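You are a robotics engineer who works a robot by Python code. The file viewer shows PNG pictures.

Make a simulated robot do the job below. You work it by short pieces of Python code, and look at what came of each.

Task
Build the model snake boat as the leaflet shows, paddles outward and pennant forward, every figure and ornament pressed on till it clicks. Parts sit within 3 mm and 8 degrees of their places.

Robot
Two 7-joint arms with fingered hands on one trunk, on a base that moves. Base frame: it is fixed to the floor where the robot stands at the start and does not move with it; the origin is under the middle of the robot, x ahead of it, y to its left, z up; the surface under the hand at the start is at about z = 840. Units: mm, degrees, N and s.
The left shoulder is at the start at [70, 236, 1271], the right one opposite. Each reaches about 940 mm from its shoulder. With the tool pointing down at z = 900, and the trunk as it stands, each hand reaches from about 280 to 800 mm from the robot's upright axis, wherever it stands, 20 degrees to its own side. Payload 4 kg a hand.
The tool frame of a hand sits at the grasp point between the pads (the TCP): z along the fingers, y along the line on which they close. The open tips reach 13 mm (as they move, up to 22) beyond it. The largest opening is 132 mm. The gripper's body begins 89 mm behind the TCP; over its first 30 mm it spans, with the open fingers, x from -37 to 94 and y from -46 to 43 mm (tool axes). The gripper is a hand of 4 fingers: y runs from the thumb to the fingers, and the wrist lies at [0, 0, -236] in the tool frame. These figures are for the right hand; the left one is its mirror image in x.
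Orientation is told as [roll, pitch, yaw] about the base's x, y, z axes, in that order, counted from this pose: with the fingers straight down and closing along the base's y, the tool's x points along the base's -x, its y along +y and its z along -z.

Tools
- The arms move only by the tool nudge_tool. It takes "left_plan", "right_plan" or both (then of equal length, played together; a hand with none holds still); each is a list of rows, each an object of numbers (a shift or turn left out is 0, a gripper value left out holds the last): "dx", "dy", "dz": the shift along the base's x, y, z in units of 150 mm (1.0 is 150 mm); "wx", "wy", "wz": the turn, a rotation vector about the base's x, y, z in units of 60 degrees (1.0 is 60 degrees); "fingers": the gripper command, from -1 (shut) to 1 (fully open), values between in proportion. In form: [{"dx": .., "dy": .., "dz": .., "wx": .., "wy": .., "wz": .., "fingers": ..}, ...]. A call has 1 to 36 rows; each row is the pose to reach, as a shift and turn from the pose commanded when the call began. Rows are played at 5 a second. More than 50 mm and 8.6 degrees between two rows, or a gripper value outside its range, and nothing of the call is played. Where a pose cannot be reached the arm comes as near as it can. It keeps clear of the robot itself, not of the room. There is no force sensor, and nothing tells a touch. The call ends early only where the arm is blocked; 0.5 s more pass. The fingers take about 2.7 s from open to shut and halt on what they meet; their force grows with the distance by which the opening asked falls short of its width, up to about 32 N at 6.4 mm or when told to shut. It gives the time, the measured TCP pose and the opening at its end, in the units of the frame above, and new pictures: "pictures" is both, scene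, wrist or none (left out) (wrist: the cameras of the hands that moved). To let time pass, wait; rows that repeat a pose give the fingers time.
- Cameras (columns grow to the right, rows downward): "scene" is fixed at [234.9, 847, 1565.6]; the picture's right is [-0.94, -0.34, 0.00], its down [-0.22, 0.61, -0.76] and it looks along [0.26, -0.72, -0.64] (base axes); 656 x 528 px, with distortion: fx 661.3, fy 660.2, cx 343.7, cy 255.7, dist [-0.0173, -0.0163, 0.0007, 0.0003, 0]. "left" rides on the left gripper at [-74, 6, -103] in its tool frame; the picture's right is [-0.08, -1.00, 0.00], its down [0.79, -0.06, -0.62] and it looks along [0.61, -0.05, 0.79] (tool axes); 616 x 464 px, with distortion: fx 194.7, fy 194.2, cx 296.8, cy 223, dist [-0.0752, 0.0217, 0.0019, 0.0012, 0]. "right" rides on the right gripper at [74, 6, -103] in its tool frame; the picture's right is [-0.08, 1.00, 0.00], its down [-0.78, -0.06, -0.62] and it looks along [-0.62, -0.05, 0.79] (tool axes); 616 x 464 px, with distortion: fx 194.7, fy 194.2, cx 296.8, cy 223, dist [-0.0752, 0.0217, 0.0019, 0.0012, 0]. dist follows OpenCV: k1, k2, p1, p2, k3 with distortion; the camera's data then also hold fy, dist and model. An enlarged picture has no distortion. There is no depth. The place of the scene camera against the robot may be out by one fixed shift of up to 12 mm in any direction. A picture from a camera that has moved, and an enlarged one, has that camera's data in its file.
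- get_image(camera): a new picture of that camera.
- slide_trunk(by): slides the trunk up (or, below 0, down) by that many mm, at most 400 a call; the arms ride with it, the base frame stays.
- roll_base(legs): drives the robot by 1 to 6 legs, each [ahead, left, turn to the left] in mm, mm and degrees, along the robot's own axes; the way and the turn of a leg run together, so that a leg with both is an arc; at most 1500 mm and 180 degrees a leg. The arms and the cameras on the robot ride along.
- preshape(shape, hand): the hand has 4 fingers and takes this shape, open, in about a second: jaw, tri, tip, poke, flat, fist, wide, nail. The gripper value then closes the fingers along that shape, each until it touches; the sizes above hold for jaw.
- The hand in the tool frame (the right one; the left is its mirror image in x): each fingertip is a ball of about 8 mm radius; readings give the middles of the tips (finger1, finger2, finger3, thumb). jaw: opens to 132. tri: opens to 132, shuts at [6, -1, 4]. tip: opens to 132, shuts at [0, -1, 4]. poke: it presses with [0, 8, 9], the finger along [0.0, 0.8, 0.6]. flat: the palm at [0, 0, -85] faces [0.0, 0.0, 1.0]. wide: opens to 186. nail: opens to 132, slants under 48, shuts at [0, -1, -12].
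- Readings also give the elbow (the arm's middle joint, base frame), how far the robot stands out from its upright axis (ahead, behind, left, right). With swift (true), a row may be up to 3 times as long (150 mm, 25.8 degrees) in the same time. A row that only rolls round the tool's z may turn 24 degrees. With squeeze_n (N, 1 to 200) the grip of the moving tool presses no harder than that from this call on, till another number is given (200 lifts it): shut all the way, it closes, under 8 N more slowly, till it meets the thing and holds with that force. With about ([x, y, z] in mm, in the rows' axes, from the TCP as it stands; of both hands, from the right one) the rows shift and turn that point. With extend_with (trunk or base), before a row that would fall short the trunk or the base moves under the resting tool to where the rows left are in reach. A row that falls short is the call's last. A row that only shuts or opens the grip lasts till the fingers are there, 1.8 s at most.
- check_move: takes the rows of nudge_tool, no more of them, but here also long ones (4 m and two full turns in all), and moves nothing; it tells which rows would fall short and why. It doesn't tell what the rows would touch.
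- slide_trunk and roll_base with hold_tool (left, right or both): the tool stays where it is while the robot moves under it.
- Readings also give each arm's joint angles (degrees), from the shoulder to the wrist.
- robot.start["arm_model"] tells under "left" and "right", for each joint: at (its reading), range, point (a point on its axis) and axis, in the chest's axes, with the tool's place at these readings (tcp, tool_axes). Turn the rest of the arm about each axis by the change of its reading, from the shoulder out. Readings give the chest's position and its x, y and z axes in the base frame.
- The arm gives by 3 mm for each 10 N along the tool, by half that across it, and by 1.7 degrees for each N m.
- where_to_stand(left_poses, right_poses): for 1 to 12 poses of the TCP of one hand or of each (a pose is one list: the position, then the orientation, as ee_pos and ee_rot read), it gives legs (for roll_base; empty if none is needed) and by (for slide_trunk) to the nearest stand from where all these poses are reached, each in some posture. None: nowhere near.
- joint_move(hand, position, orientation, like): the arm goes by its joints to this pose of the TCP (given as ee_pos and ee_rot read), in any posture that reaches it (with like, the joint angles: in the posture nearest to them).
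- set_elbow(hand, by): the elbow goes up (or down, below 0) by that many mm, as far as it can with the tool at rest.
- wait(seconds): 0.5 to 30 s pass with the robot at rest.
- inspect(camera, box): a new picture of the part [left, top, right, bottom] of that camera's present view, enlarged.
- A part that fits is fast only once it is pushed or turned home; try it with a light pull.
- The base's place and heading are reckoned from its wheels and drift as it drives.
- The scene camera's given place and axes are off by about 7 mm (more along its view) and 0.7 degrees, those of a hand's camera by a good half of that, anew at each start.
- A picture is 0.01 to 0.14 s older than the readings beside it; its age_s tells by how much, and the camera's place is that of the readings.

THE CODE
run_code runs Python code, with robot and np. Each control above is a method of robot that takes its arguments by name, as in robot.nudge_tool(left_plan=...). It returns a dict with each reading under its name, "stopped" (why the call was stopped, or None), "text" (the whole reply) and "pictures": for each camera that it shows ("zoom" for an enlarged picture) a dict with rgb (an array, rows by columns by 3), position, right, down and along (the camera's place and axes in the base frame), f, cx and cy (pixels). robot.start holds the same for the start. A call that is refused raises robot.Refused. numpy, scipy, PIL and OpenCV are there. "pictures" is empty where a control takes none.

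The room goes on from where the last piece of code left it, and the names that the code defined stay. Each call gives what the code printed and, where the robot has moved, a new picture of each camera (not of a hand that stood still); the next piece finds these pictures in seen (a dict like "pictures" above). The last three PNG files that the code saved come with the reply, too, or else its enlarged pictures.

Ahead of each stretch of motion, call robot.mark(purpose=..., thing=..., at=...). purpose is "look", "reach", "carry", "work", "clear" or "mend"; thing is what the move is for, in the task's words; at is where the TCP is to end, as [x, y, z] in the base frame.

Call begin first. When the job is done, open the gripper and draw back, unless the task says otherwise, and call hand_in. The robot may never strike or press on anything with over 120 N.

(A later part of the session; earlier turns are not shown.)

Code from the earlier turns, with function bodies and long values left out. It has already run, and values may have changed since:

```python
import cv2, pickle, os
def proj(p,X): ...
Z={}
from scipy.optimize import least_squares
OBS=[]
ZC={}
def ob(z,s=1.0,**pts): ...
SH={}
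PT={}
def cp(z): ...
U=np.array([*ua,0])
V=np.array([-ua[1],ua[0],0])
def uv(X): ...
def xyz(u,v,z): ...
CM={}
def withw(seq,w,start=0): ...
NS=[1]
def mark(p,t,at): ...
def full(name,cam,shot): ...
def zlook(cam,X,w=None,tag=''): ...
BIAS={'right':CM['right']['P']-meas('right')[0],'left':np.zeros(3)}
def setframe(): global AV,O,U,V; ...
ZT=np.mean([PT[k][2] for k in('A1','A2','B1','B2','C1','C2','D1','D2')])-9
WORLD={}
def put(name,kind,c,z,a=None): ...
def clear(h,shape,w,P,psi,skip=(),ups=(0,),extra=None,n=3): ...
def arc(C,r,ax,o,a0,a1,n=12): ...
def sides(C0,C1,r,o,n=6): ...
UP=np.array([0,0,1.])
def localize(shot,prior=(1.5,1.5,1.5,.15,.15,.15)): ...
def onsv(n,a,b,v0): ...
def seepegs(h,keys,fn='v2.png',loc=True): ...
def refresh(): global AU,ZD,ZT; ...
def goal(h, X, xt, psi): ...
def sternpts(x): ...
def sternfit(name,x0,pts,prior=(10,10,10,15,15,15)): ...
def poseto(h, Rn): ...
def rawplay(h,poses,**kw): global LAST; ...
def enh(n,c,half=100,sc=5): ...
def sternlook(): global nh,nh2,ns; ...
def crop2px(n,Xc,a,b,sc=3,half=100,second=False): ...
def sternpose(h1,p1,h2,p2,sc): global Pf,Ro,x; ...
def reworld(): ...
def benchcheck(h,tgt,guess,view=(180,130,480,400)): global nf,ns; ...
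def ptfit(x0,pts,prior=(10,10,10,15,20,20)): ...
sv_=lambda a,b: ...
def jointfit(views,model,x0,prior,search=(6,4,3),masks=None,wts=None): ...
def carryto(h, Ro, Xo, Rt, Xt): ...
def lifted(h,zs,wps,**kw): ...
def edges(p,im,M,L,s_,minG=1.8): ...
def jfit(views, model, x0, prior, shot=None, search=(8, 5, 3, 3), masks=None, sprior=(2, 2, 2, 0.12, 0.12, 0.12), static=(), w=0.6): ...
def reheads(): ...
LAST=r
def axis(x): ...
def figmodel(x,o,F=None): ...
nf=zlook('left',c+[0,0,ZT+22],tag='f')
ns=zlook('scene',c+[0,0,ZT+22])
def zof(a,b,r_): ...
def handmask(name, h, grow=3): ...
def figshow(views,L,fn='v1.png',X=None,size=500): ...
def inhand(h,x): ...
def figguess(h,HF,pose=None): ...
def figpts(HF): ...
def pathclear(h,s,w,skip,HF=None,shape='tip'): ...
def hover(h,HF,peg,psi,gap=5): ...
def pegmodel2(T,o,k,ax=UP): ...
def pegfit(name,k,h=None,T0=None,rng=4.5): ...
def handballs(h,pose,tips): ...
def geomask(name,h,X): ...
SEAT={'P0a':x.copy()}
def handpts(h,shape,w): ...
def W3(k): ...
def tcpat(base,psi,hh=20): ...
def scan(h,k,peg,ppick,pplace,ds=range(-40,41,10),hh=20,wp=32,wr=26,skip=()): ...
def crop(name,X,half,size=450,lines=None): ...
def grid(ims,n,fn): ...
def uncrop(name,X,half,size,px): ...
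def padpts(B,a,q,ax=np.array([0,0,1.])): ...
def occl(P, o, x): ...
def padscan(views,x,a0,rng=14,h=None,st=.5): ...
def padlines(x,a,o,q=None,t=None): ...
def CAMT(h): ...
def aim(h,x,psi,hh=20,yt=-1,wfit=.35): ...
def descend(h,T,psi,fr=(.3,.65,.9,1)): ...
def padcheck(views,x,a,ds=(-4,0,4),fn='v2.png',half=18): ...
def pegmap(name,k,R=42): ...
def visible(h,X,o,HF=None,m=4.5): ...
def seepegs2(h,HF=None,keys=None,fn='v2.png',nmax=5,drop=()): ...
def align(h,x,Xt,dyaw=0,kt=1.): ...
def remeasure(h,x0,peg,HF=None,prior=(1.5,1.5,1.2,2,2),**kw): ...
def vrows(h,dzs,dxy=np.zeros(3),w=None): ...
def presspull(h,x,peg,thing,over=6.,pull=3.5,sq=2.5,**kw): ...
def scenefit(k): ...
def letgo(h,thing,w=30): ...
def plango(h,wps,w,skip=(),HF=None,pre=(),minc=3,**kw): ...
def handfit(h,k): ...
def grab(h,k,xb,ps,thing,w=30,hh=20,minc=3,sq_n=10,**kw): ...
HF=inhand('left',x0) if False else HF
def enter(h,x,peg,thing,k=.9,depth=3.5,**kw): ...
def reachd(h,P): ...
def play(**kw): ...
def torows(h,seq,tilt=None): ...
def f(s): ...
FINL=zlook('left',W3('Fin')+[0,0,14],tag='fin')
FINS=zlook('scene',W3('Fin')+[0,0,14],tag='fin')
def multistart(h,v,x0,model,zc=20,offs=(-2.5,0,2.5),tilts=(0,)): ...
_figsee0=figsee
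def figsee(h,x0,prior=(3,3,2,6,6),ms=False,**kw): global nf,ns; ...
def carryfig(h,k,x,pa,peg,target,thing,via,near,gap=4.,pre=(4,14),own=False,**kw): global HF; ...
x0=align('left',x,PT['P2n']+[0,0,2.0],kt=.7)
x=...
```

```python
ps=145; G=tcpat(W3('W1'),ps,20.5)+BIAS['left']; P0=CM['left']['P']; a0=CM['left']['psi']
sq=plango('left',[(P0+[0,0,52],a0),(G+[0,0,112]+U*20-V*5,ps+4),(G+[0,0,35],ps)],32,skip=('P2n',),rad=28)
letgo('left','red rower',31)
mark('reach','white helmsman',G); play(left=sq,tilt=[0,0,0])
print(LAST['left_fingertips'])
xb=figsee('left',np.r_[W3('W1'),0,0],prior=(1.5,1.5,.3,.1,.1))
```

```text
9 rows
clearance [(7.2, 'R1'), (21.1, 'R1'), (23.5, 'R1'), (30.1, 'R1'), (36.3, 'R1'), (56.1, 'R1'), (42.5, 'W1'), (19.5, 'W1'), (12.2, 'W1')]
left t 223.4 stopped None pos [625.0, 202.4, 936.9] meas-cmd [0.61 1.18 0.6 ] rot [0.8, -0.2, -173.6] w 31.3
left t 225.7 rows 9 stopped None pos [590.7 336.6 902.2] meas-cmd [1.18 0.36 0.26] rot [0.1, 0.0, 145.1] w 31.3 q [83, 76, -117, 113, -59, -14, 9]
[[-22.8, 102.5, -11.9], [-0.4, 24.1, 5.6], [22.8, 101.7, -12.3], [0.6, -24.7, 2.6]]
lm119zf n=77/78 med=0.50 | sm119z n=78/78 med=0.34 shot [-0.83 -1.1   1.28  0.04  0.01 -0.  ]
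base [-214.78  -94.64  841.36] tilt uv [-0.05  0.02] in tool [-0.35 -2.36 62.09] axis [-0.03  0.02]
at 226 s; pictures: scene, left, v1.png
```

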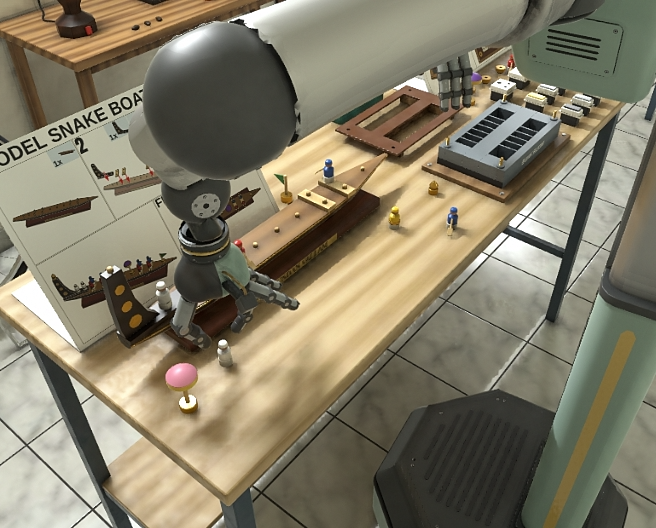

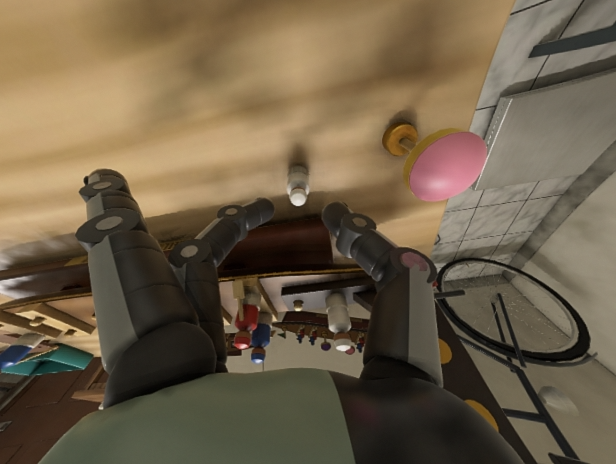

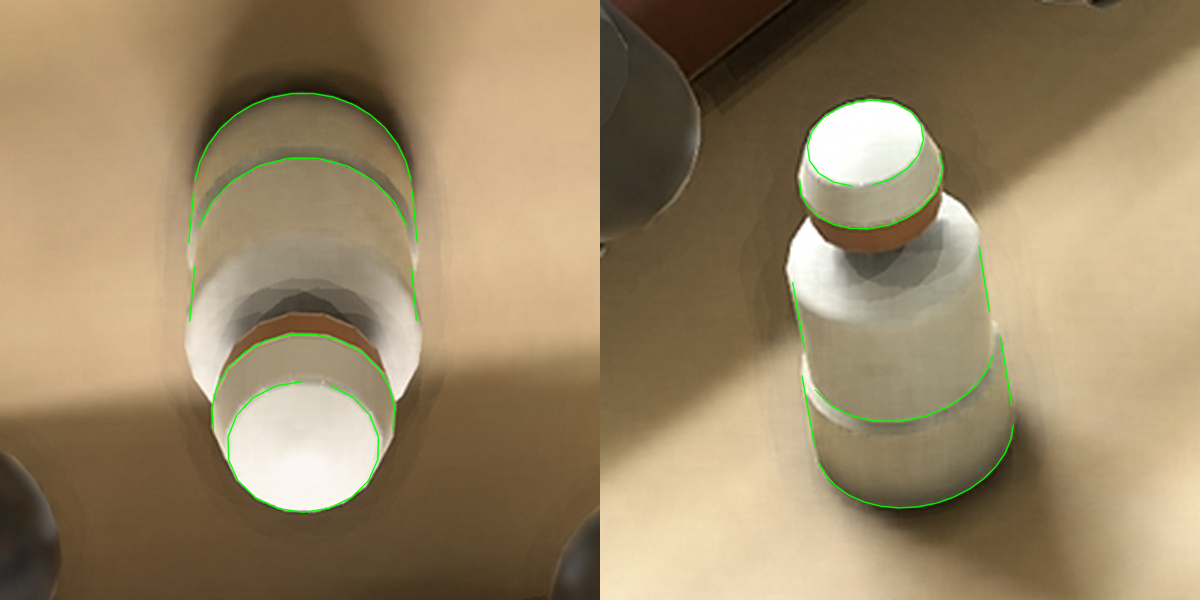

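```python
UML=zlook('left',W3('pink')+[0,0,50],w=170,tag='umb'); UMS=zlook('scene',W3('pink')+[0,0,36],tag='umb')
grid([crop(UML,W3('pink')+[0,0,45],55,700),crop(UMS,W3('pink')+[0,0,36],50,700)],2,'v2.png')
x=grab('left','W1',xb,ps,'white helmsman',w=32,hh=20.5)
```

```text
in tool [-0.35 -2.36 62.09] -> [-0.79 -2.31 61.11]
clearance [(22.6, 'pink'), (15.5, 'pink'), (13.4, 'pink'), (13.0, 'pink')]
left t 228.4 rows 1 stopped None pos [591.3 337.5 866.3] meas-cmd [ 1.75 -0.22  0.67] rot [0.1, -0.1, 145.1] w 15.6 q [78, 73, -118, 108, -53, -15, 7]
[[-22.9, 90.4, -3.2], [0.4, 14.3, 5.1], [23.2, 92.5, -3.9], [0.2, -16.1, 3.2]]
lm121zf n=33/78 med=1.16 | sm121z n=66/78 med=0.26 shot [-2.1   1.59  4.69  0.02 -0.01  0.  ]
base [-215.77  -93.78  841.32] tilt uv [0.27 0.26] in tool [ 2.78 -0.95 29.66] axis [0.22 0.26]
at 228 s; pictures: scene, left, v2.png, v1.png
```

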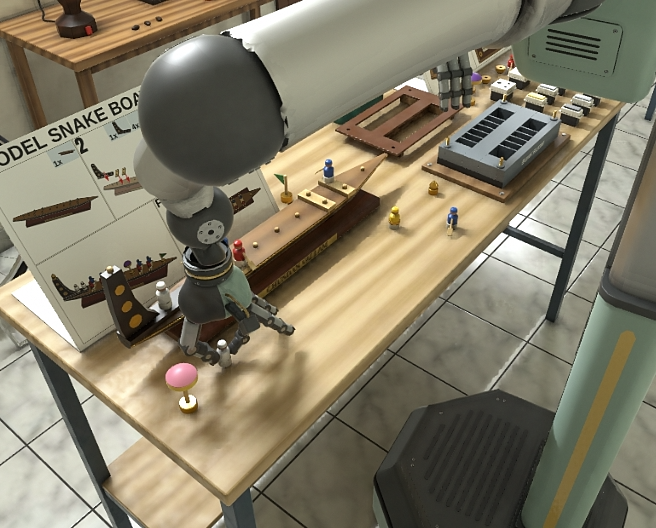

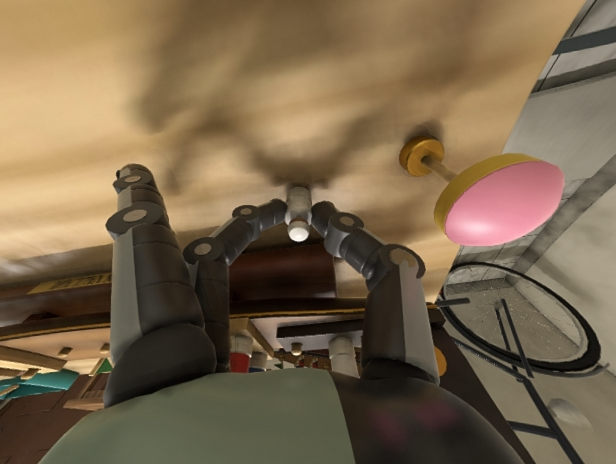

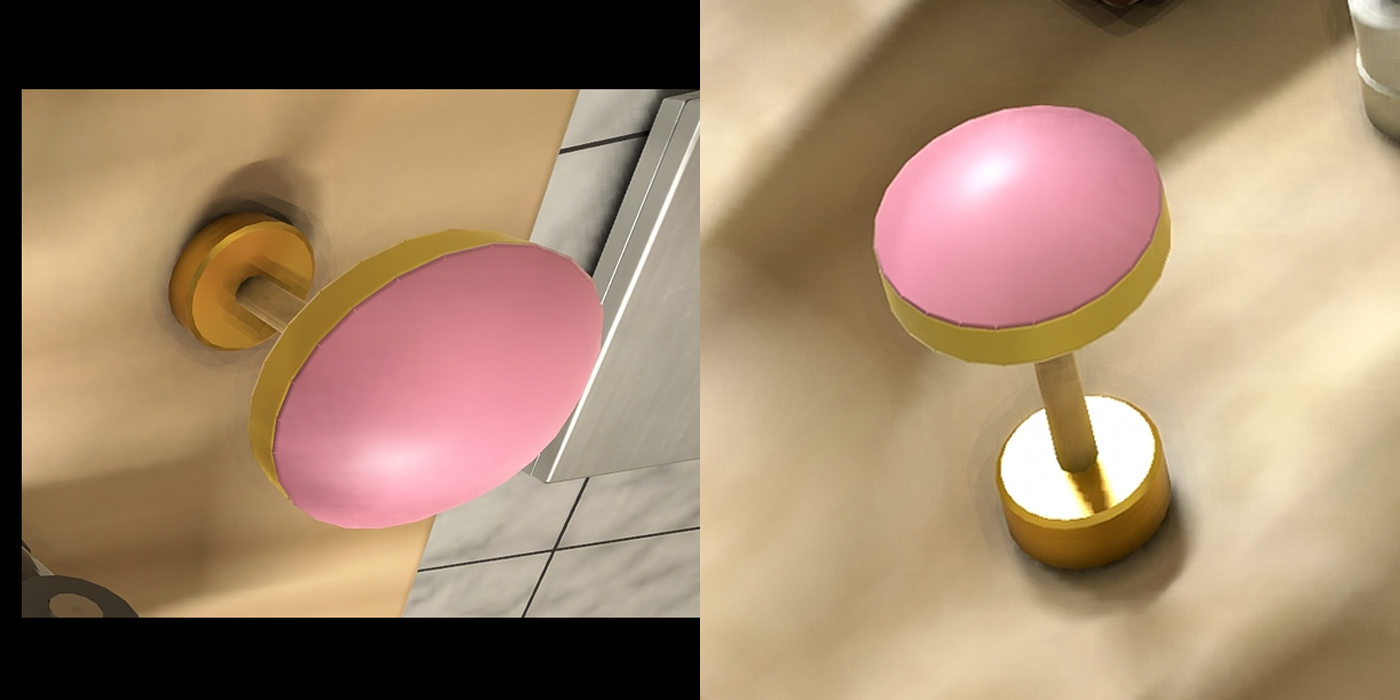

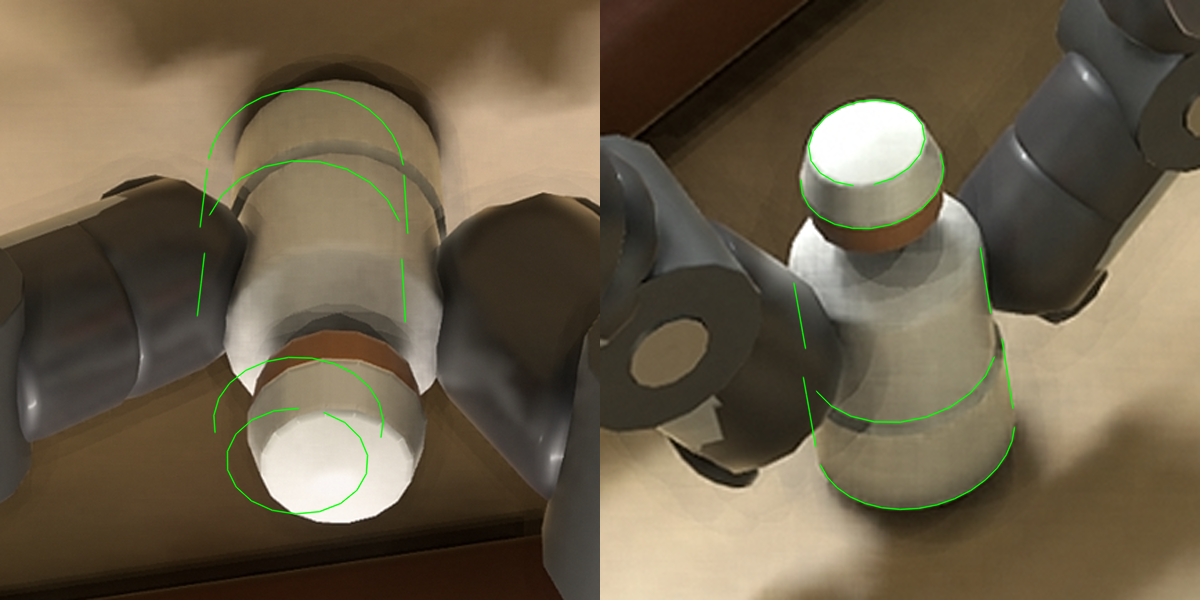

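```python
def figsee(h,x0,prior=(3,3,2,6,6),ms=True,**kw):
    global nf,ns
    zc=kw.get('zc',20); model=kw.get('model') or figmodel
    if kw.get('new',True): nf=zlook(h,x0[:3]+[0,0,zc],w=kw.pop('w',None),tag='f'); ns=zlook('scene',x0[:3]+[0,0,zc])
    kw.pop('w',None); kw['new']=False; sh=ZC[nf][1]; pegs=any(ZC[o[0]][1]==sh and o[1] in PT for o in OBS)
    if not pegs: SH[sh]=np.zeros(6)
    if ms:
        xh=multistart(h,nf,x0,model,zc)
        if pegs: x0=xh
        else:
            d=x0[:3]-xh[:3]; SH[sh]=np.r_[d,0,0,0]; x0=np.r_[x0[:3],xh[3:]]
    return _figsee0(h,x0,prior=prior,**kw)
x=figsee('left',x,prior=(1.5,1.5,.3,3,3),new=False)
if abs(inhand('left',x)['p'][2]-24.5)<2.5:
    x=carryfig('left','W1',x,0,'P0b',238-CM['left']['psi'],'white helmsman',lambda P0,a0,H,ps:[(P0+[0,0,70],a0+4),(xyz(-200,-70,985),a0+45),(H+[0,0,42],ps)],238)
```

```text
lm121zf n=61/78 med=0.35 | sm121z n=62/78 med=0.22 shot [-0.75 -2.41  0.33 -0.04  0.02 -0.  ]
base [-215.85  -93.77  841.32] tilt uv [0.45 0.21] in tool [-0.65 -3.7  25.3 ] axis [0.23 0.52]
psi 238.0
16 rows
clearance [(14.6, 'pink'), (16.9, 'pink'), (27.6, 'pink'), (32.1, 'R2'), (30.9, 'R2'), (23.6, 'R1'), (15.6, 'R2'), (14.2, 'R2'), (20.7, 'R2'), (21.2, 'Bl2'), (25.0, 'Bl2'), (26.9, 'Bl2'), (23.7, 'W2'), (20.4, 'W2'), (17.3, 'W2'), (12.2, 'stern')]
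left t 232.1 rows 16 stopped None pos [676.  287.4 944.3] meas-cmd [ 0.86  0.8  -0.19] rot [-0.3, -0.1, -122.1] w 15.6 q [84, 64, -106, 102, -69, -7, 106]
no pegs
lm122zf n=62/78 med=0.57 | sm122z n=29/78 med=0.46 shot [-0.21 -1.51 -0.21 -0.01 -0.01 -0.  ]
base [-195.      0.54  919.89] tilt uv [0.36 0.51] in tool [ 1.31 -2.2  24.21] axis [-0.34  0.3 ]
off peg uv [0.11 0.59 5.11]
at 232 s; pictures: scene, left, v1.png
```

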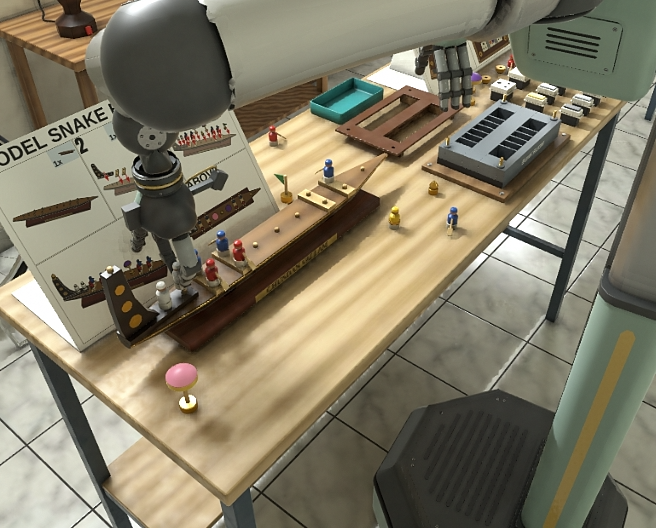

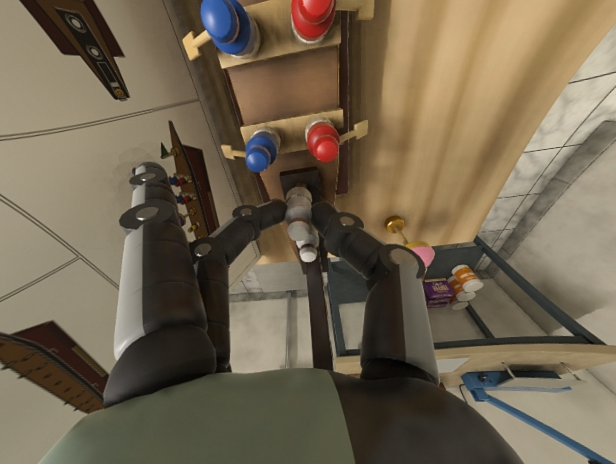

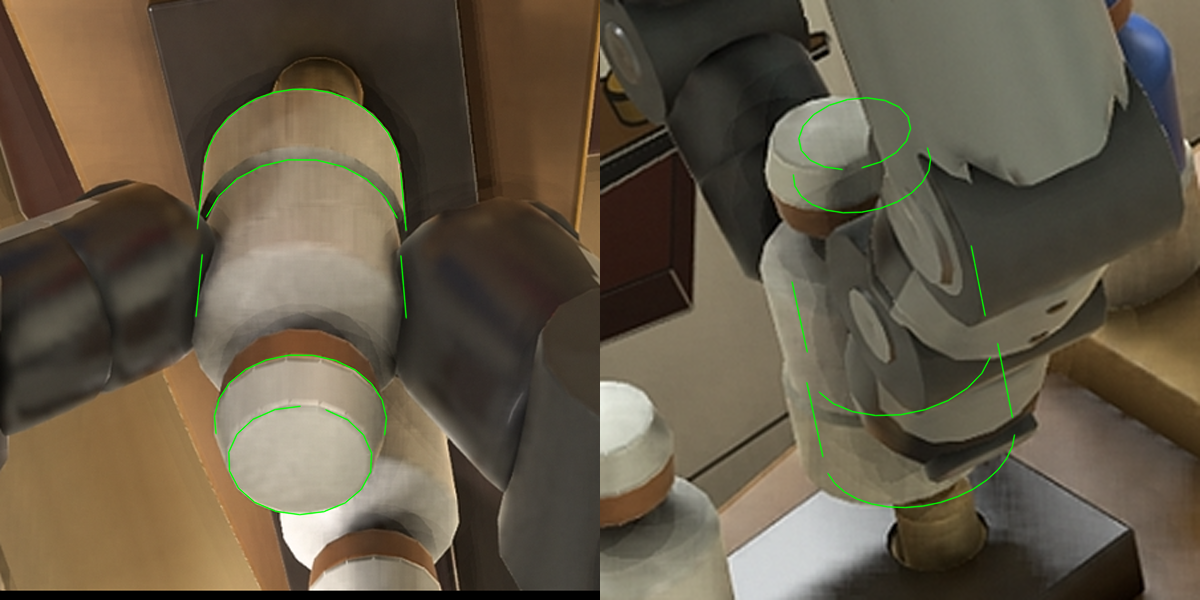

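```python
def seefigs(h,keys,fn='v2.png',zs=None):
    sh=h[0]+'m%d'%NS[0]; ims=[]
    if not any(ZC[o[0]][1]==sh for o in OBS): SH[sh]=np.zeros(6)
    for k in keys:
        B=PT[k]-[0,0,7.]; PT['F'+k]=B+[0,0,28]; p=cp(sh); q=proj(p,np.array([B,B+[0,0,43]])); dist=(B+[0,0,25]-p['position'])@p['along']; w=max(103,(np.abs(q[1]-q[0]).max()+26*p['f']/dist)*1.5)
        n=zlook(h,B+[0,0,24],w=w,tag='F'+k); best=None; M={n:geomask(n,h,B+[0,0,25])}
        for a in(-2,0,2):
            for b in(-2,0,2):
                xx,info=jfit([n],figmodel,np.r_[B+[a,b,0],0,0],np.array([4,4,.8,.05,.05]),masks=M,search=(14,7,3,3)); c,N=map(int,info.split()[1][2:].split('/')); sc=c/N-float(info.split()[2][4:])*.3
                if best is None or sc>best[0]: best=(sc,xx,info)
        sc,xx,info=best; OBS[:]=[o for o in OBS if not(o[0]==n)]; print(k,xx[:3]-B,info[:34])
        if sc>.35: ob(n,1.5,**{'F'+k:tuple(proj(cp(n),xx[:3]+[0,0,28]))})
        ims.append(crop(n,B+[0,0,24],26,350,lines=lambda o:figmodel(xx,o)))
    grid(ims,len(ims),fn); localize(sh)
seefigs('left',['P1f','P1n','P2f'])
x=figsee('left',x+np.r_[-1*U+2*V,0,0],prior=(2,2,1.5,3,3),new=False); print(uv(PT['P0b']))
```

```text
P1f [-1.7   0.85  0.41] lm122zFP1f n=74/78 med=0.86 shot [
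P1n [-1.48  0.45  1.1 ] lm122zFP1n n=72/78 med=0.80 shot [
P2f [-1.9   1.04  0.53] lm122zFP2f n=71/78 med=1.04 shot [
localize lm122 [ 1.59 -0.85  0.08 -0.02 -0.01  0.08] res {'FP1f': [-0.3, -1.2], 'FP1n': [1.2, 0.2], 'FP2f': [-1.1, 0.9]}
lm122zf n=61/78 med=0.55 | sm122z n=39/78 med=0.39 | pegs [ 0.4 -6.6 -0.1 -5.7 -0.1  0. ] shot [ 1.66 -0.57  1.03 -0.02  0.01 -0.01]
base [-196.68    2.02  920.49] tilt uv [-0.09  0.72] in tool [ 1.55 -2.21 24.82] axis [0.13 0.38]
[-195.11   -0.05  914.79]
at 232 s; pictures: v2.png, v1.png
```

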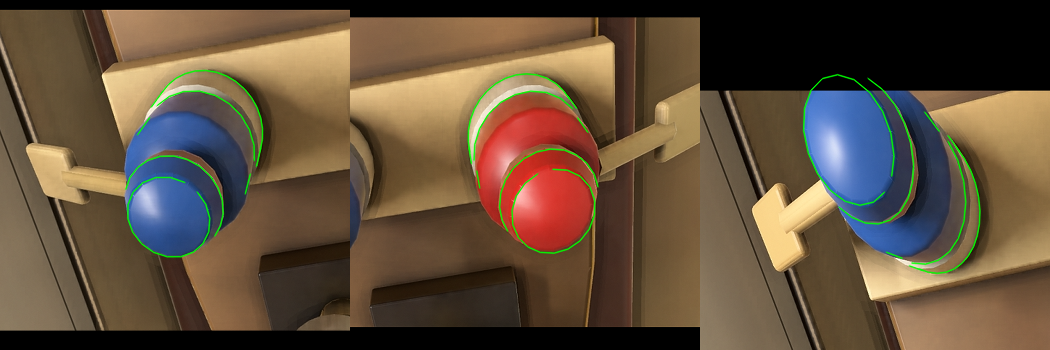

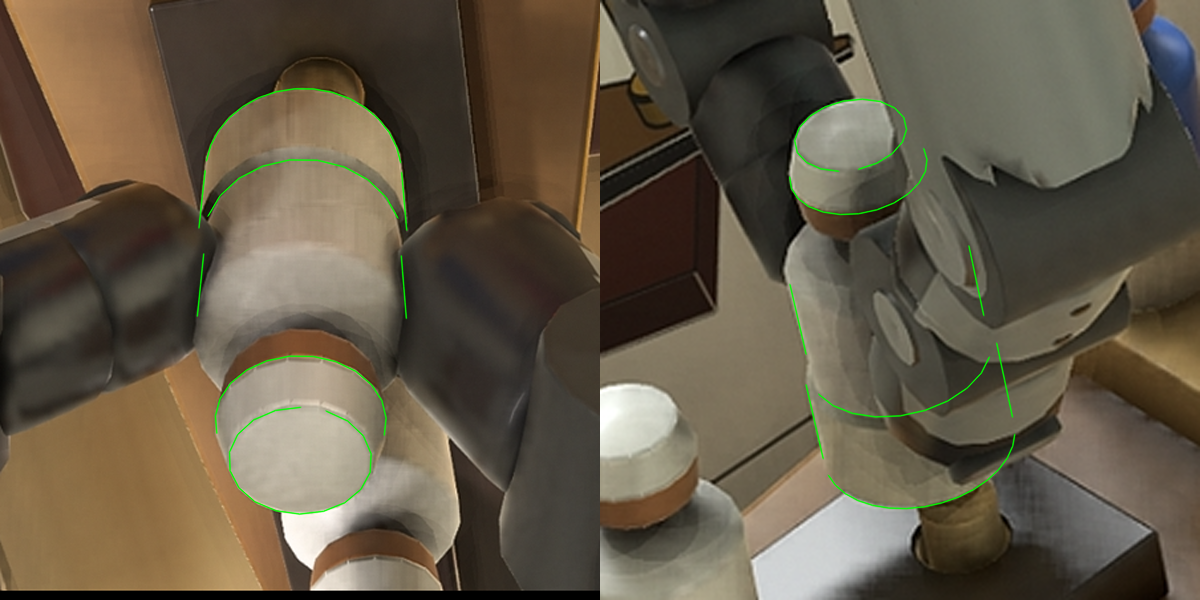

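```python
for k,a in(('P1f',AV),('P1n',AV+180),('P2f',AV)): print(k,a); padscan(['lm122zF'+k],np.r_[PT[k]-[0,0,7],0,0],a)
Lp=lambda o:figmodel(x,o)[:3]+sides(PT['P0b']-[0,0,7],PT['P0b'],4,o)+[arc(PT['P0b']-[0,0,7],4,UP,o,-90,90),arc(PT['P0b']-[0,0,1.5],4,UP,o,-90,90)]
grid([crop(v,PT['P0b'],16,600,lines=Lp) for v in(nf,ns)],2,'v1.png')
```

```text
P1f -18.854755175207412
paddle lm122zFP1f -14.4 score 5.9 (median 2.7) n=34
P1n 161.1452448247926
paddle lm122zFP1n 159.6 score 5.6 (median 2.2) n=37
P2f -18.854755175207412
paddle lm122zFP2f -18.9 score 7.6 (median 2.7) n=33
at 232 s; pictures: v1.png
```

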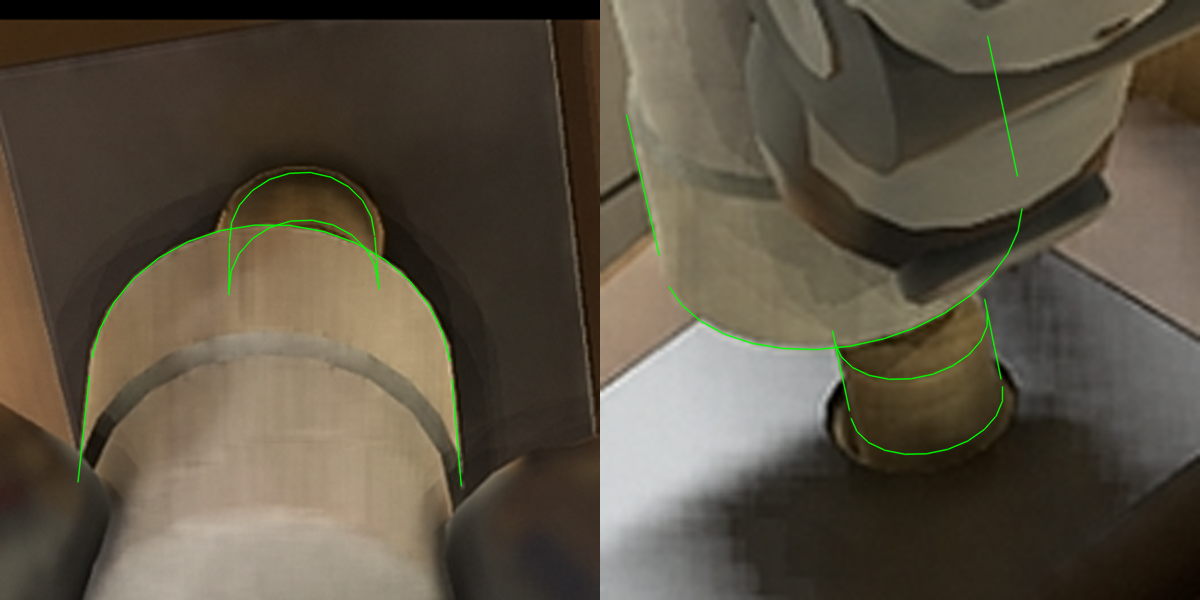

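```python
x0=align('left',x,PT['P0b']+[0,0,2.2],kt=.5)
full('lm%d'%NS[0],'left','lm%d'%NS[0]); seefigs('left',['P1f','P1n'])
x=figsee('left',x0,prior=(1.5,1.5,1.2,2,2),search=(9,5,3,3)); print(uv(PT['P0b']))
grid([crop(v,PT['P0b'],16,600,lines=Lp) for v in(nf,ns)],2,'v3.png')
```

```text
left t 232.8 stopped None pos [674.6, 286.1, 941.3] meas-cmd [2.09 0.29 0.31] rot [0.5, -0.1, -122.0] w 15.6
P1f [-0.92 -0.05  1.46] lm123zFP1f n=73/78 med=0.62 shot [
P1n [-0.63 -0.27  1.47] lm123zFP1n n=74/78 med=0.72 shot [
localize lm123 [ 0.53 -0.13 -0.36 -0.    0.   -0.03] res {'FP1f': [0.0, -0.5], 'FP1n': [-0.1, 0.5]}
lm123zf n=60/78 med=0.59 | sm123z n=34/78 med=0.20 | pegs [ 1.5 -0.1 -0.  -0.2] shot [ 0.45 -0.18  0.02 -0.01  0.01 -0.21]
base [-193.8     0.08  917.08] tilt uv [-0.32  0.05] in tool [ 0.41 -2.29 24.21] axis [0.21 0.47]
[-195.11   -0.05  914.79]
at 233 s; pictures: scene, left, v2.png, v1.png, v3.png
```

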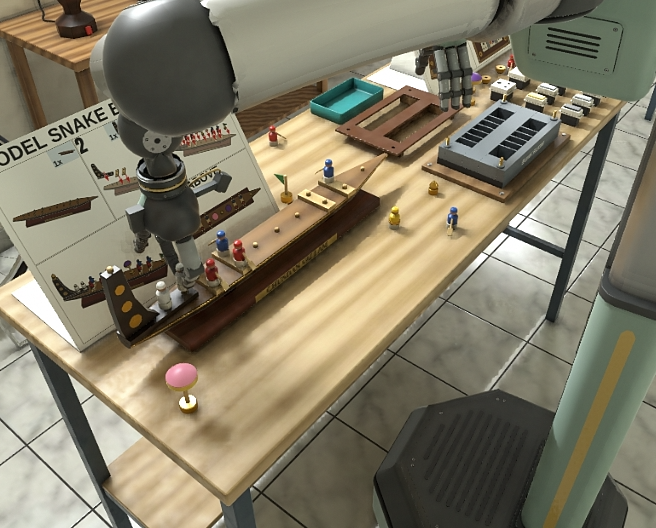

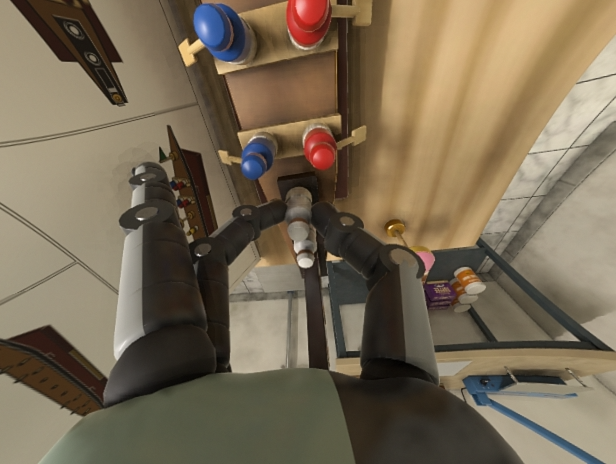

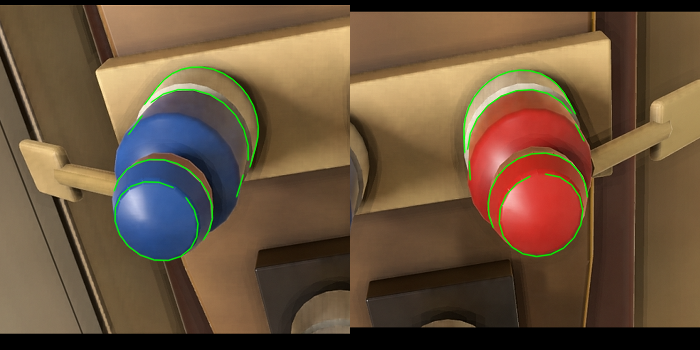

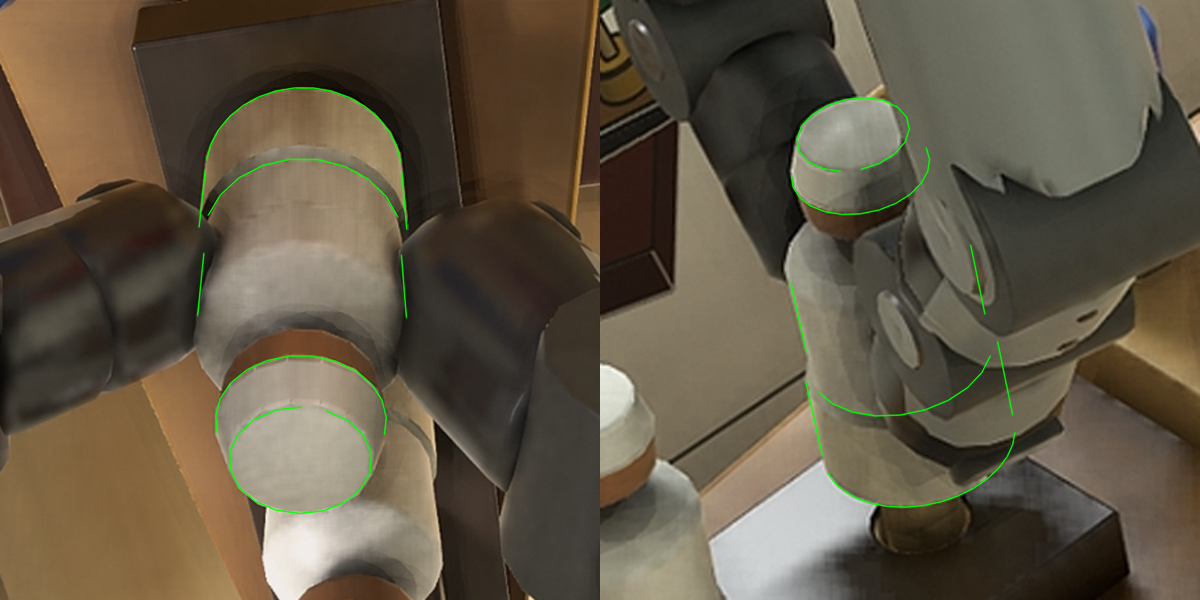

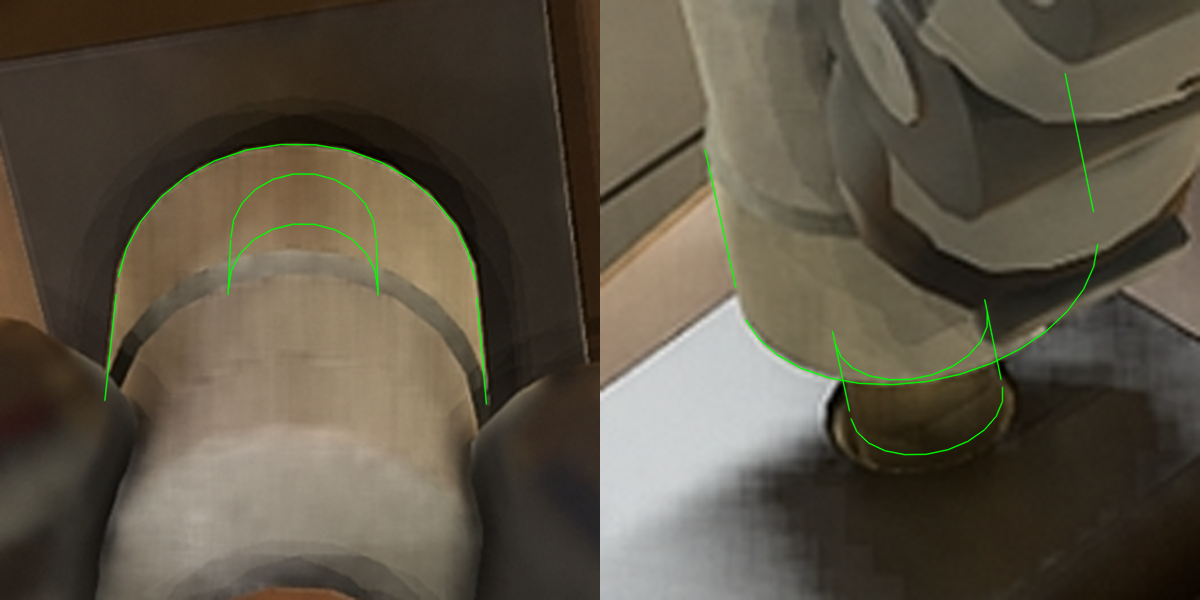

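```python
x=enter('left',x,'P0b','white helmsman',k=.85)
if PT['P0b'][2]-x[2]>2: x=presspull('left',x,'P0b','white helmsman')
```

```text
left t 234.0 stopped None pos [674.0, 286.9, 935.2] meas-cmd [1.24 0.   0.01] rot [0.5, -0.1, -122.0] w 15.6
lm124zf n=62/78 med=0.51 | sm124z n=39/78 med=0.29 shot [ 1.69 -0.42  0.98 -0.02  0.01 -0.  ]
base [-195.56    0.15  911.79] tilt uv [-0.23  0.01] in tool [ 1.38 -2.61 24.33] axis [0.1  0.45]
depth 3.0
left t 235.0 stopped None pos [673.5, 286.2, 928.4] meas-cmd [ 0.74 -0.7   3.21] rot [0.6, 0.0, -121.9] w 16.2
lm125zf n=60/78 med=0.43 | sm125z n=37/78 med=0.43 shot [ 1.22 -0.58  0.58 -0.03  0.01 -0.  ]
base [-195.26    0.14  908.4 ] tilt uv [-0.06 -0.07] in tool [ 2.29 -2.19 20.52] axis [0.01 0.52]
pressed depth 6.4 [[-23.0, 86.4, 0.2], [-0.3, 14.0, 3.8], [22.7, 88.4, -0.4], [0.2, -16.1, 3.2]]
left t 236.3 stopped None pos [673.5, 286.9, 933.8] meas-cmd [ 0.74  0.   -0.89] rot [0.5, -0.1, -122.0] w 14.8
lm126zf n=68/78 med=0.41 | sm126z n=40/78 med=0.41 shot [-0.07 -0.27  0.07 -0.08  0.04 -0.  ]
base [-195.13    0.3   908.19] tilt uv [-0.02  0.03] in tool [ 2.21 -0.41 25.56] axis [-0.16  0.53]
pulled: rise -0.21 HOLDS
at 236 s; pictures: scene, left, v3.png, v1.png
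```

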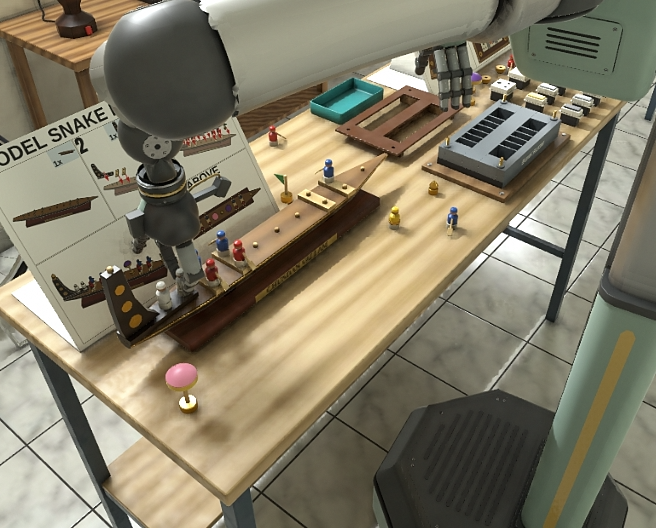

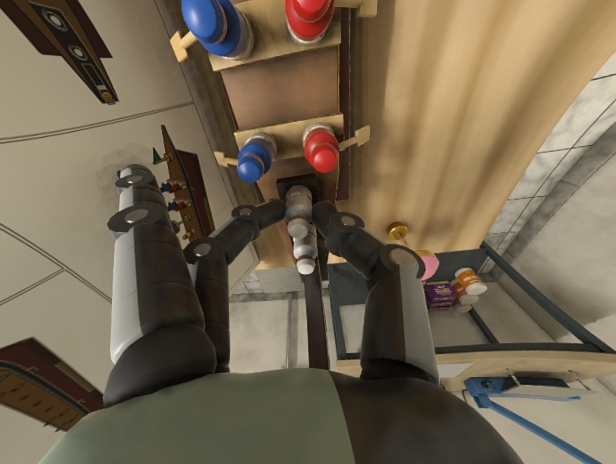

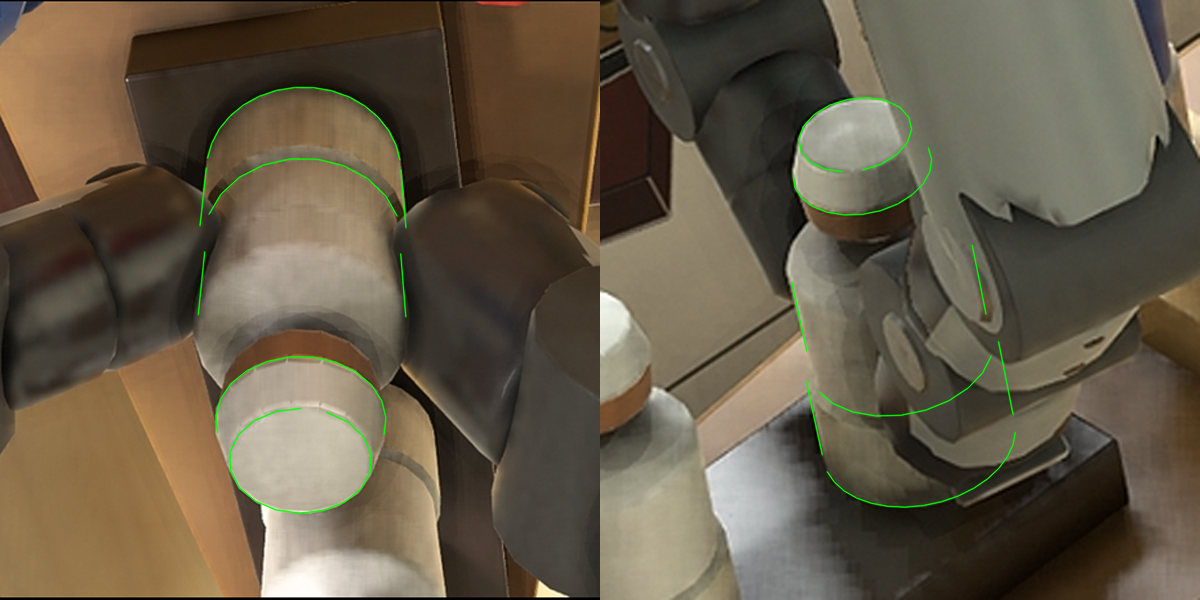

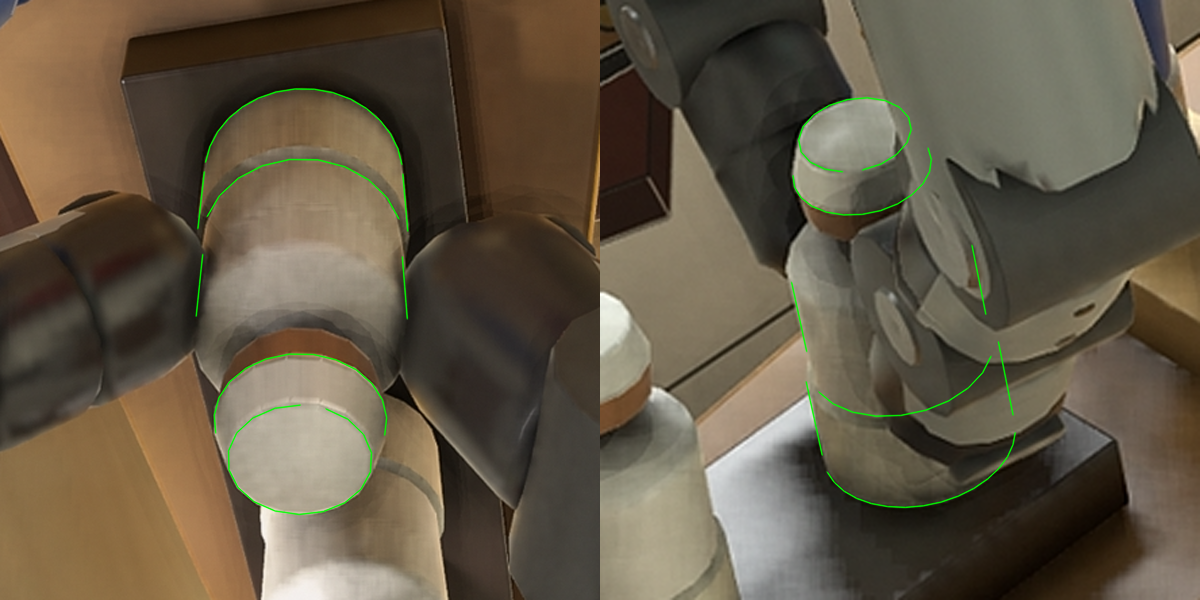

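```python
SEAT['P0b']=x.copy(); put('W1','fig',PT['P0b'],907.8)
UMB=dict(rb=12.,hb=11.,rs=2.6,rc=20.,z1=57.,z2=64.)
def umbmodel(x,o,F=None):
    F=F or UMB; B=x[:3]; ax=axis(x); P=lambda z:B+ax*z
    L=[arc(P(0),F['rb'],ax,o,-80,80,16)]+sides(P(0),P(F['hb']),F['rb'],o,4)+[arc(P(F['hb']+.4),F['rb']-.5,ax,o,100,135,4),arc(P(F['hb']+.4),F['rb']-.5,ax,o,225,260,4)]
    d=o-P(F['z1']); el=np.degrees(np.arcsin(d@ax/np.linalg.norm(d))); top=max(F['hb']+8,F['z1']-(F['rc']+1)*np.tan(np.radians(el))-1)
    L+=sides(P(F['hb']+2),P(top),F['rs'],o,6)+[arc(P(F['z1']),F['rc'],ax,o,-80,80,20),arc(P(F['z2']),F['rc'],ax,o,-95,95,20)]
    return L
print(ZC[UML],SH[ZC[UML][1]])
def dimfit(views,model,F,x0,prior,fprior,shots=(),search=(14,9,6,4,3),masks={}):
    ks=list(F); n=len(x0); y0=np.r_[x0,[F[k] for k in ks]]; y=y0.copy(); pr=np.r_[prior,[fprior]*len(ks)]
    ims={v:cv2.GaussianBlur(Z[v]['rgb'].astype(np.float32),(0,0),0.9) for v in views}; mod=lambda y,o:model(y[:n],o,dict(zip(ks,y[n:])))
    for S_ in search:
        D=[(cp(v),)+edges(cp(v),ims[v],masks.get(v,np.zeros(ims[v].shape[:2],bool)),mod(y,cp(v)['position']),S_) for v in views]
        f=lambda y:np.r_[np.concatenate([((proj(p,np.vstack(mod(y,p['position'])))-E)*nr).sum(1)[ok] for p,E,nr,ok in D]),(y-y0)/pr]
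        s=least_squares(f,y,loss='cauchy',f_scale=max(.9,S_/4)); y=s.x
    print('med',np.median(abs(s.fun)),[int(d[3].sum()) for d in D]); return y[:n],{k:round(float(v),2) for k,v in zip(ks,y[n:])}
xu,F_=dimfit([UML,UMS],umbmodel,UMB,np.r_[W3('pink'),0,0],[3,3,.1,.05,.05],3,search=(25,18,12,8,5,3,3)); print(uv(xu[:3]),F_)
grid([crop(UML,W3('pink')+[0,0,45],50,700,lines=lambda o:umbmodel(xu,o,F_)),crop(UMS,W3('pink')+[0,0,36],42,700,lines=lambda o:umbmodel(xu,o,F_))],2,'v1.png')
FIN=dict(rb=9.,hb=10.5,rw=8.,zw=20.,rt=2.7,zt=29.)
def finmodel(x,o,F=None):
    F=F or FIN; B=x[:3]; ax=axis(x); P=lambda z:B+ax*z
    a=[arc(P(F['zw']),F['rw'],ax,o,s*95,s*100,2)[1] for s in(1,-1)]; b=[arc(P(F['zt']),F['rt'],ax,o,s*95,s*110,2)[1] for s in(1,-1)]
    return [arc(P(0),F['rb'],ax,o,-80,80,16)]+sides(P(0),P(F['hb']),F['rb'],o,5)+[arc(P(F['hb']),F['rb'],ax,o,-70,70,10),arc(P(F['zt']),F['rt'],ax,o,0,330,12)]+[arc(P(F['zw']),F['rw'],ax,o,s*70,s*105,4) for s in(1,-1)]
xf,G_=dimfit([FINL,FINS],finmodel,FIN,np.r_[W3('Fin'),0,0],[3,3,.5,.05,.05],2,search=(18,12,8,5,3,3)); print(uv(xf[:3]),G_)
grid([crop(v,W3('Fin')+[0,0,14],22,600,lines=lambda o:finmodel(xf,o,G_)) for v in(FINL,FINS)],2,'v2.png')
```

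```text
('left', 'lm119') [-0.83 -1.1   1.28  0.04  0.01 -0.  ]
med 0.48944911087328663 [82, 84]
[-299.59 -112.01  841.38] {'rb': 11.87, 'hb': 9.49, 'rs': 2.91, 'rc': 19.83, 'z1': 58.07, 'z2': 65.8}
med 0.4654003513547359 [56, 54]
[ 322.86 -100.29  839.98] {'rb': 8.9, 'hb': 12.73, 'rw': 8.35, 'zw': 18.02, 'rt': 0.03, 'zt': 28.59}
at 236 s; pictures: v1.png, v2.png
```

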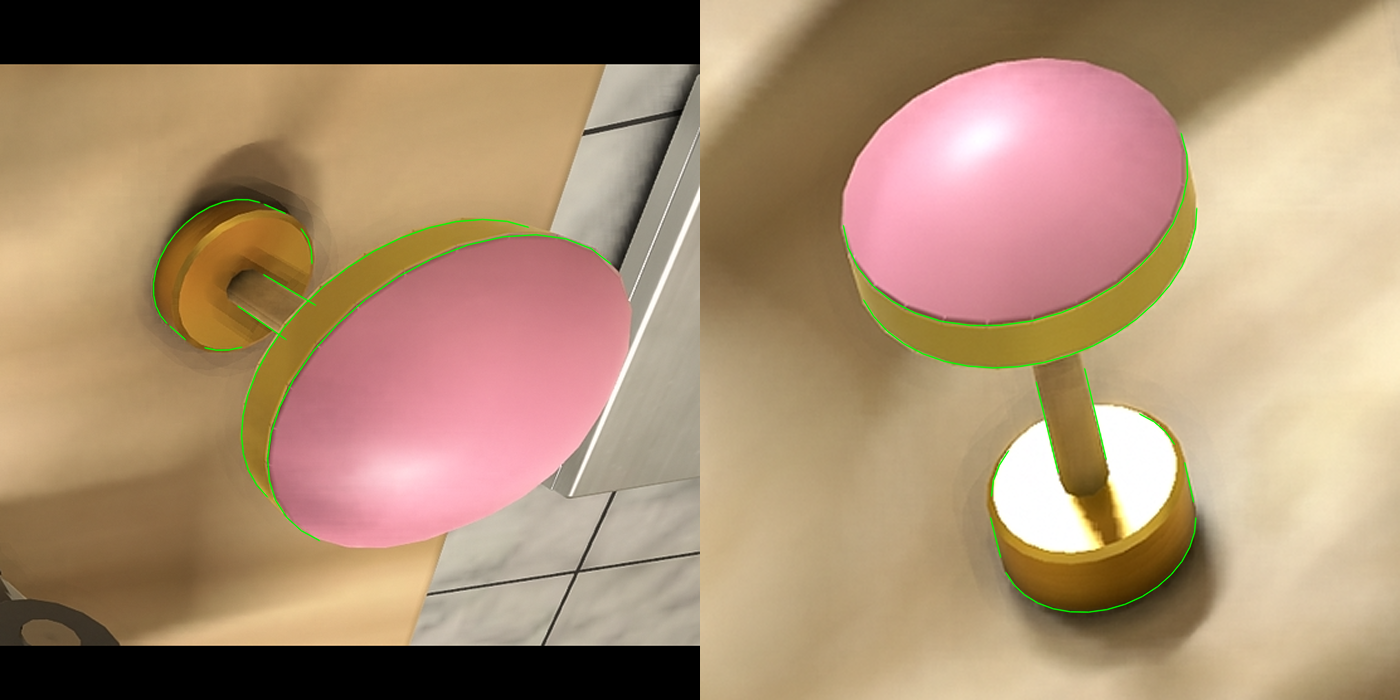

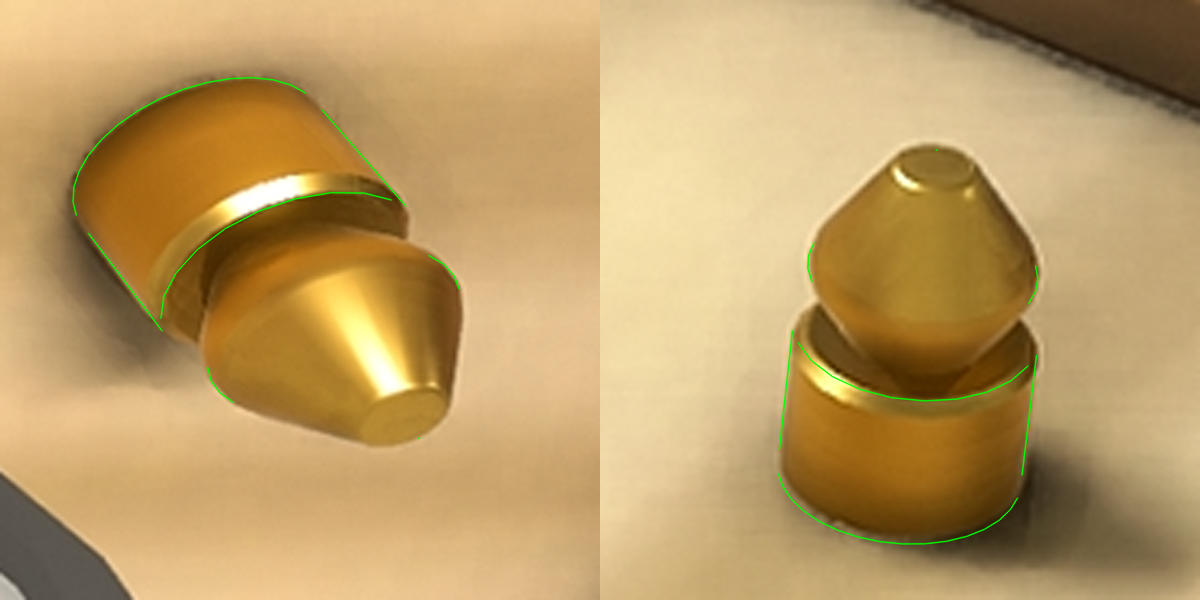

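```python
UMB=dict(rb=11.9,hb=9.8,rs=2.95,rc=19.85,z1=58.05,z2=65.85); put('pink','umb',xu,ZT)
for p_ in range(150,260,15): print(p_,clear('left','tip',58,tcpat(W3('pink'),p_,63),p_,skip=('pink',),ups=(0,15,30),n=2),clear('left','tip',56,tcpat(PT['Ppink']-[0,0,7+4],p_,63),p_,skip=('pink','Ppink'),ups=(0,15,30),n=2))
```

```text
150 [(59.9, 'stern'), (62.8, 'plinth')] [(4.9, 'Bl3'), (14.1, 'R1')]
165 [(46.0, 'R2'), (47.0, 'plinth')] [(6.4, 'R1'), (10.3, 'Bl3')]
180 [(31.1, 'hull2'), (36.2, 'plinth')] [(2.7, 'R1'), (19.2, 'Bl3')]
195 [(16.4, 'hull2'), (18.8, 'stern')] [(5.6, 'R1'), (28.2, 'Bl3')]
210 [(5.0, 'stern'), (11.8, 'W2')] [(13.3, 'R1'), (37.4, 'Bl3')]
225 [(-5.9, 'stern'), (7.8, 'hull3')] [(22.4, 'R1'), (30.7, 'leaf')]
240 [(-7.8, 'stern'), (7.1, 'hull3')] [(28.5, 'leaf'), (31.3, 'R1')]
255 [(-7.2, 'stern'), (7.3, 'hull3')] [(29.2, 'leaf'), (37.1, 'Bl3')]
at 236 s; pictures: none, as the robot has not moved
```

```python
ps=190; G=tcpat(W3('pink'),ps,63)+BIAS['left']; P0=CM['left']['P']; a0=CM['left']['psi']
sq=plango('left',[(P0+[0,0,52],a0),(P0+[0,0,58]-V*60-U*8,a0-20),(G+[0,0,72],ps),(G+[0,0,30],ps)],32,skip=('P0b',),rad=28); pathclear('left',sq[3:],58,())
letgo('left','white helmsman',32)
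mark('reach','pink umbrella',G); play(left=withw(sq,58,3),tilt=[0,0,0])
print(LAST['left_fingertips'])
xb=figsee('left',xu,prior=(1.5,1.5,.3,.1,.1),model=umbmodel,zc=42,w=150)
```

```text
10 rows
clearance [(9.1, 'W1'), (19.2, 'W1'), (25.6, 'W1'), (30.5, 'Bl2'), (27.5, 'W1'), (26.1, 'W1'), (31.7, 'W2'), (38.9, 'W2'), (26.2, 'pink'), (14.0, 'pink')]
clearance [(30.1, 'W1'), (27.5, 'W1'), (26.1, 'W1'), (31.7, 'W2'), (38.9, 'W2'), (29.6, 'pink'), (18.7, 'pink')]
left t 238.2 stopped None pos [674.2, 286.8, 937.0] meas-cmd [ 1.44 -0.1   1.31] rot [0.5, -0.1, -122.0] w 30.5
left t 241.2 rows 10 stopped None pos [602.6 421.9 940.1] meas-cmd [1.41 0.26 0.66] rot [-0.2, -0.4, -169.7] w 56.8 q [81, 85, -108, 106, -65, -8, 40]
[[-23.1, 102.8, -12.2], [0.4, 35.9, 5.8], [23.4, 101.0, -11.7], [-0.1, -39.1, 3.3]]
lm128zf n=70/84 med=0.66 | sm128z n=72/84 med=0.34 shot [-1.84 -0.81  1.94 -0.05  0.08 -0.  ]
base [-299.39 -111.72  841.34] tilt uv [-0.2  -0.11] in tool [  2.63  -1.67 100.58] axis [-0.48 -0.4 ]
at 241 s; pictures: scene, left, v1.png
```

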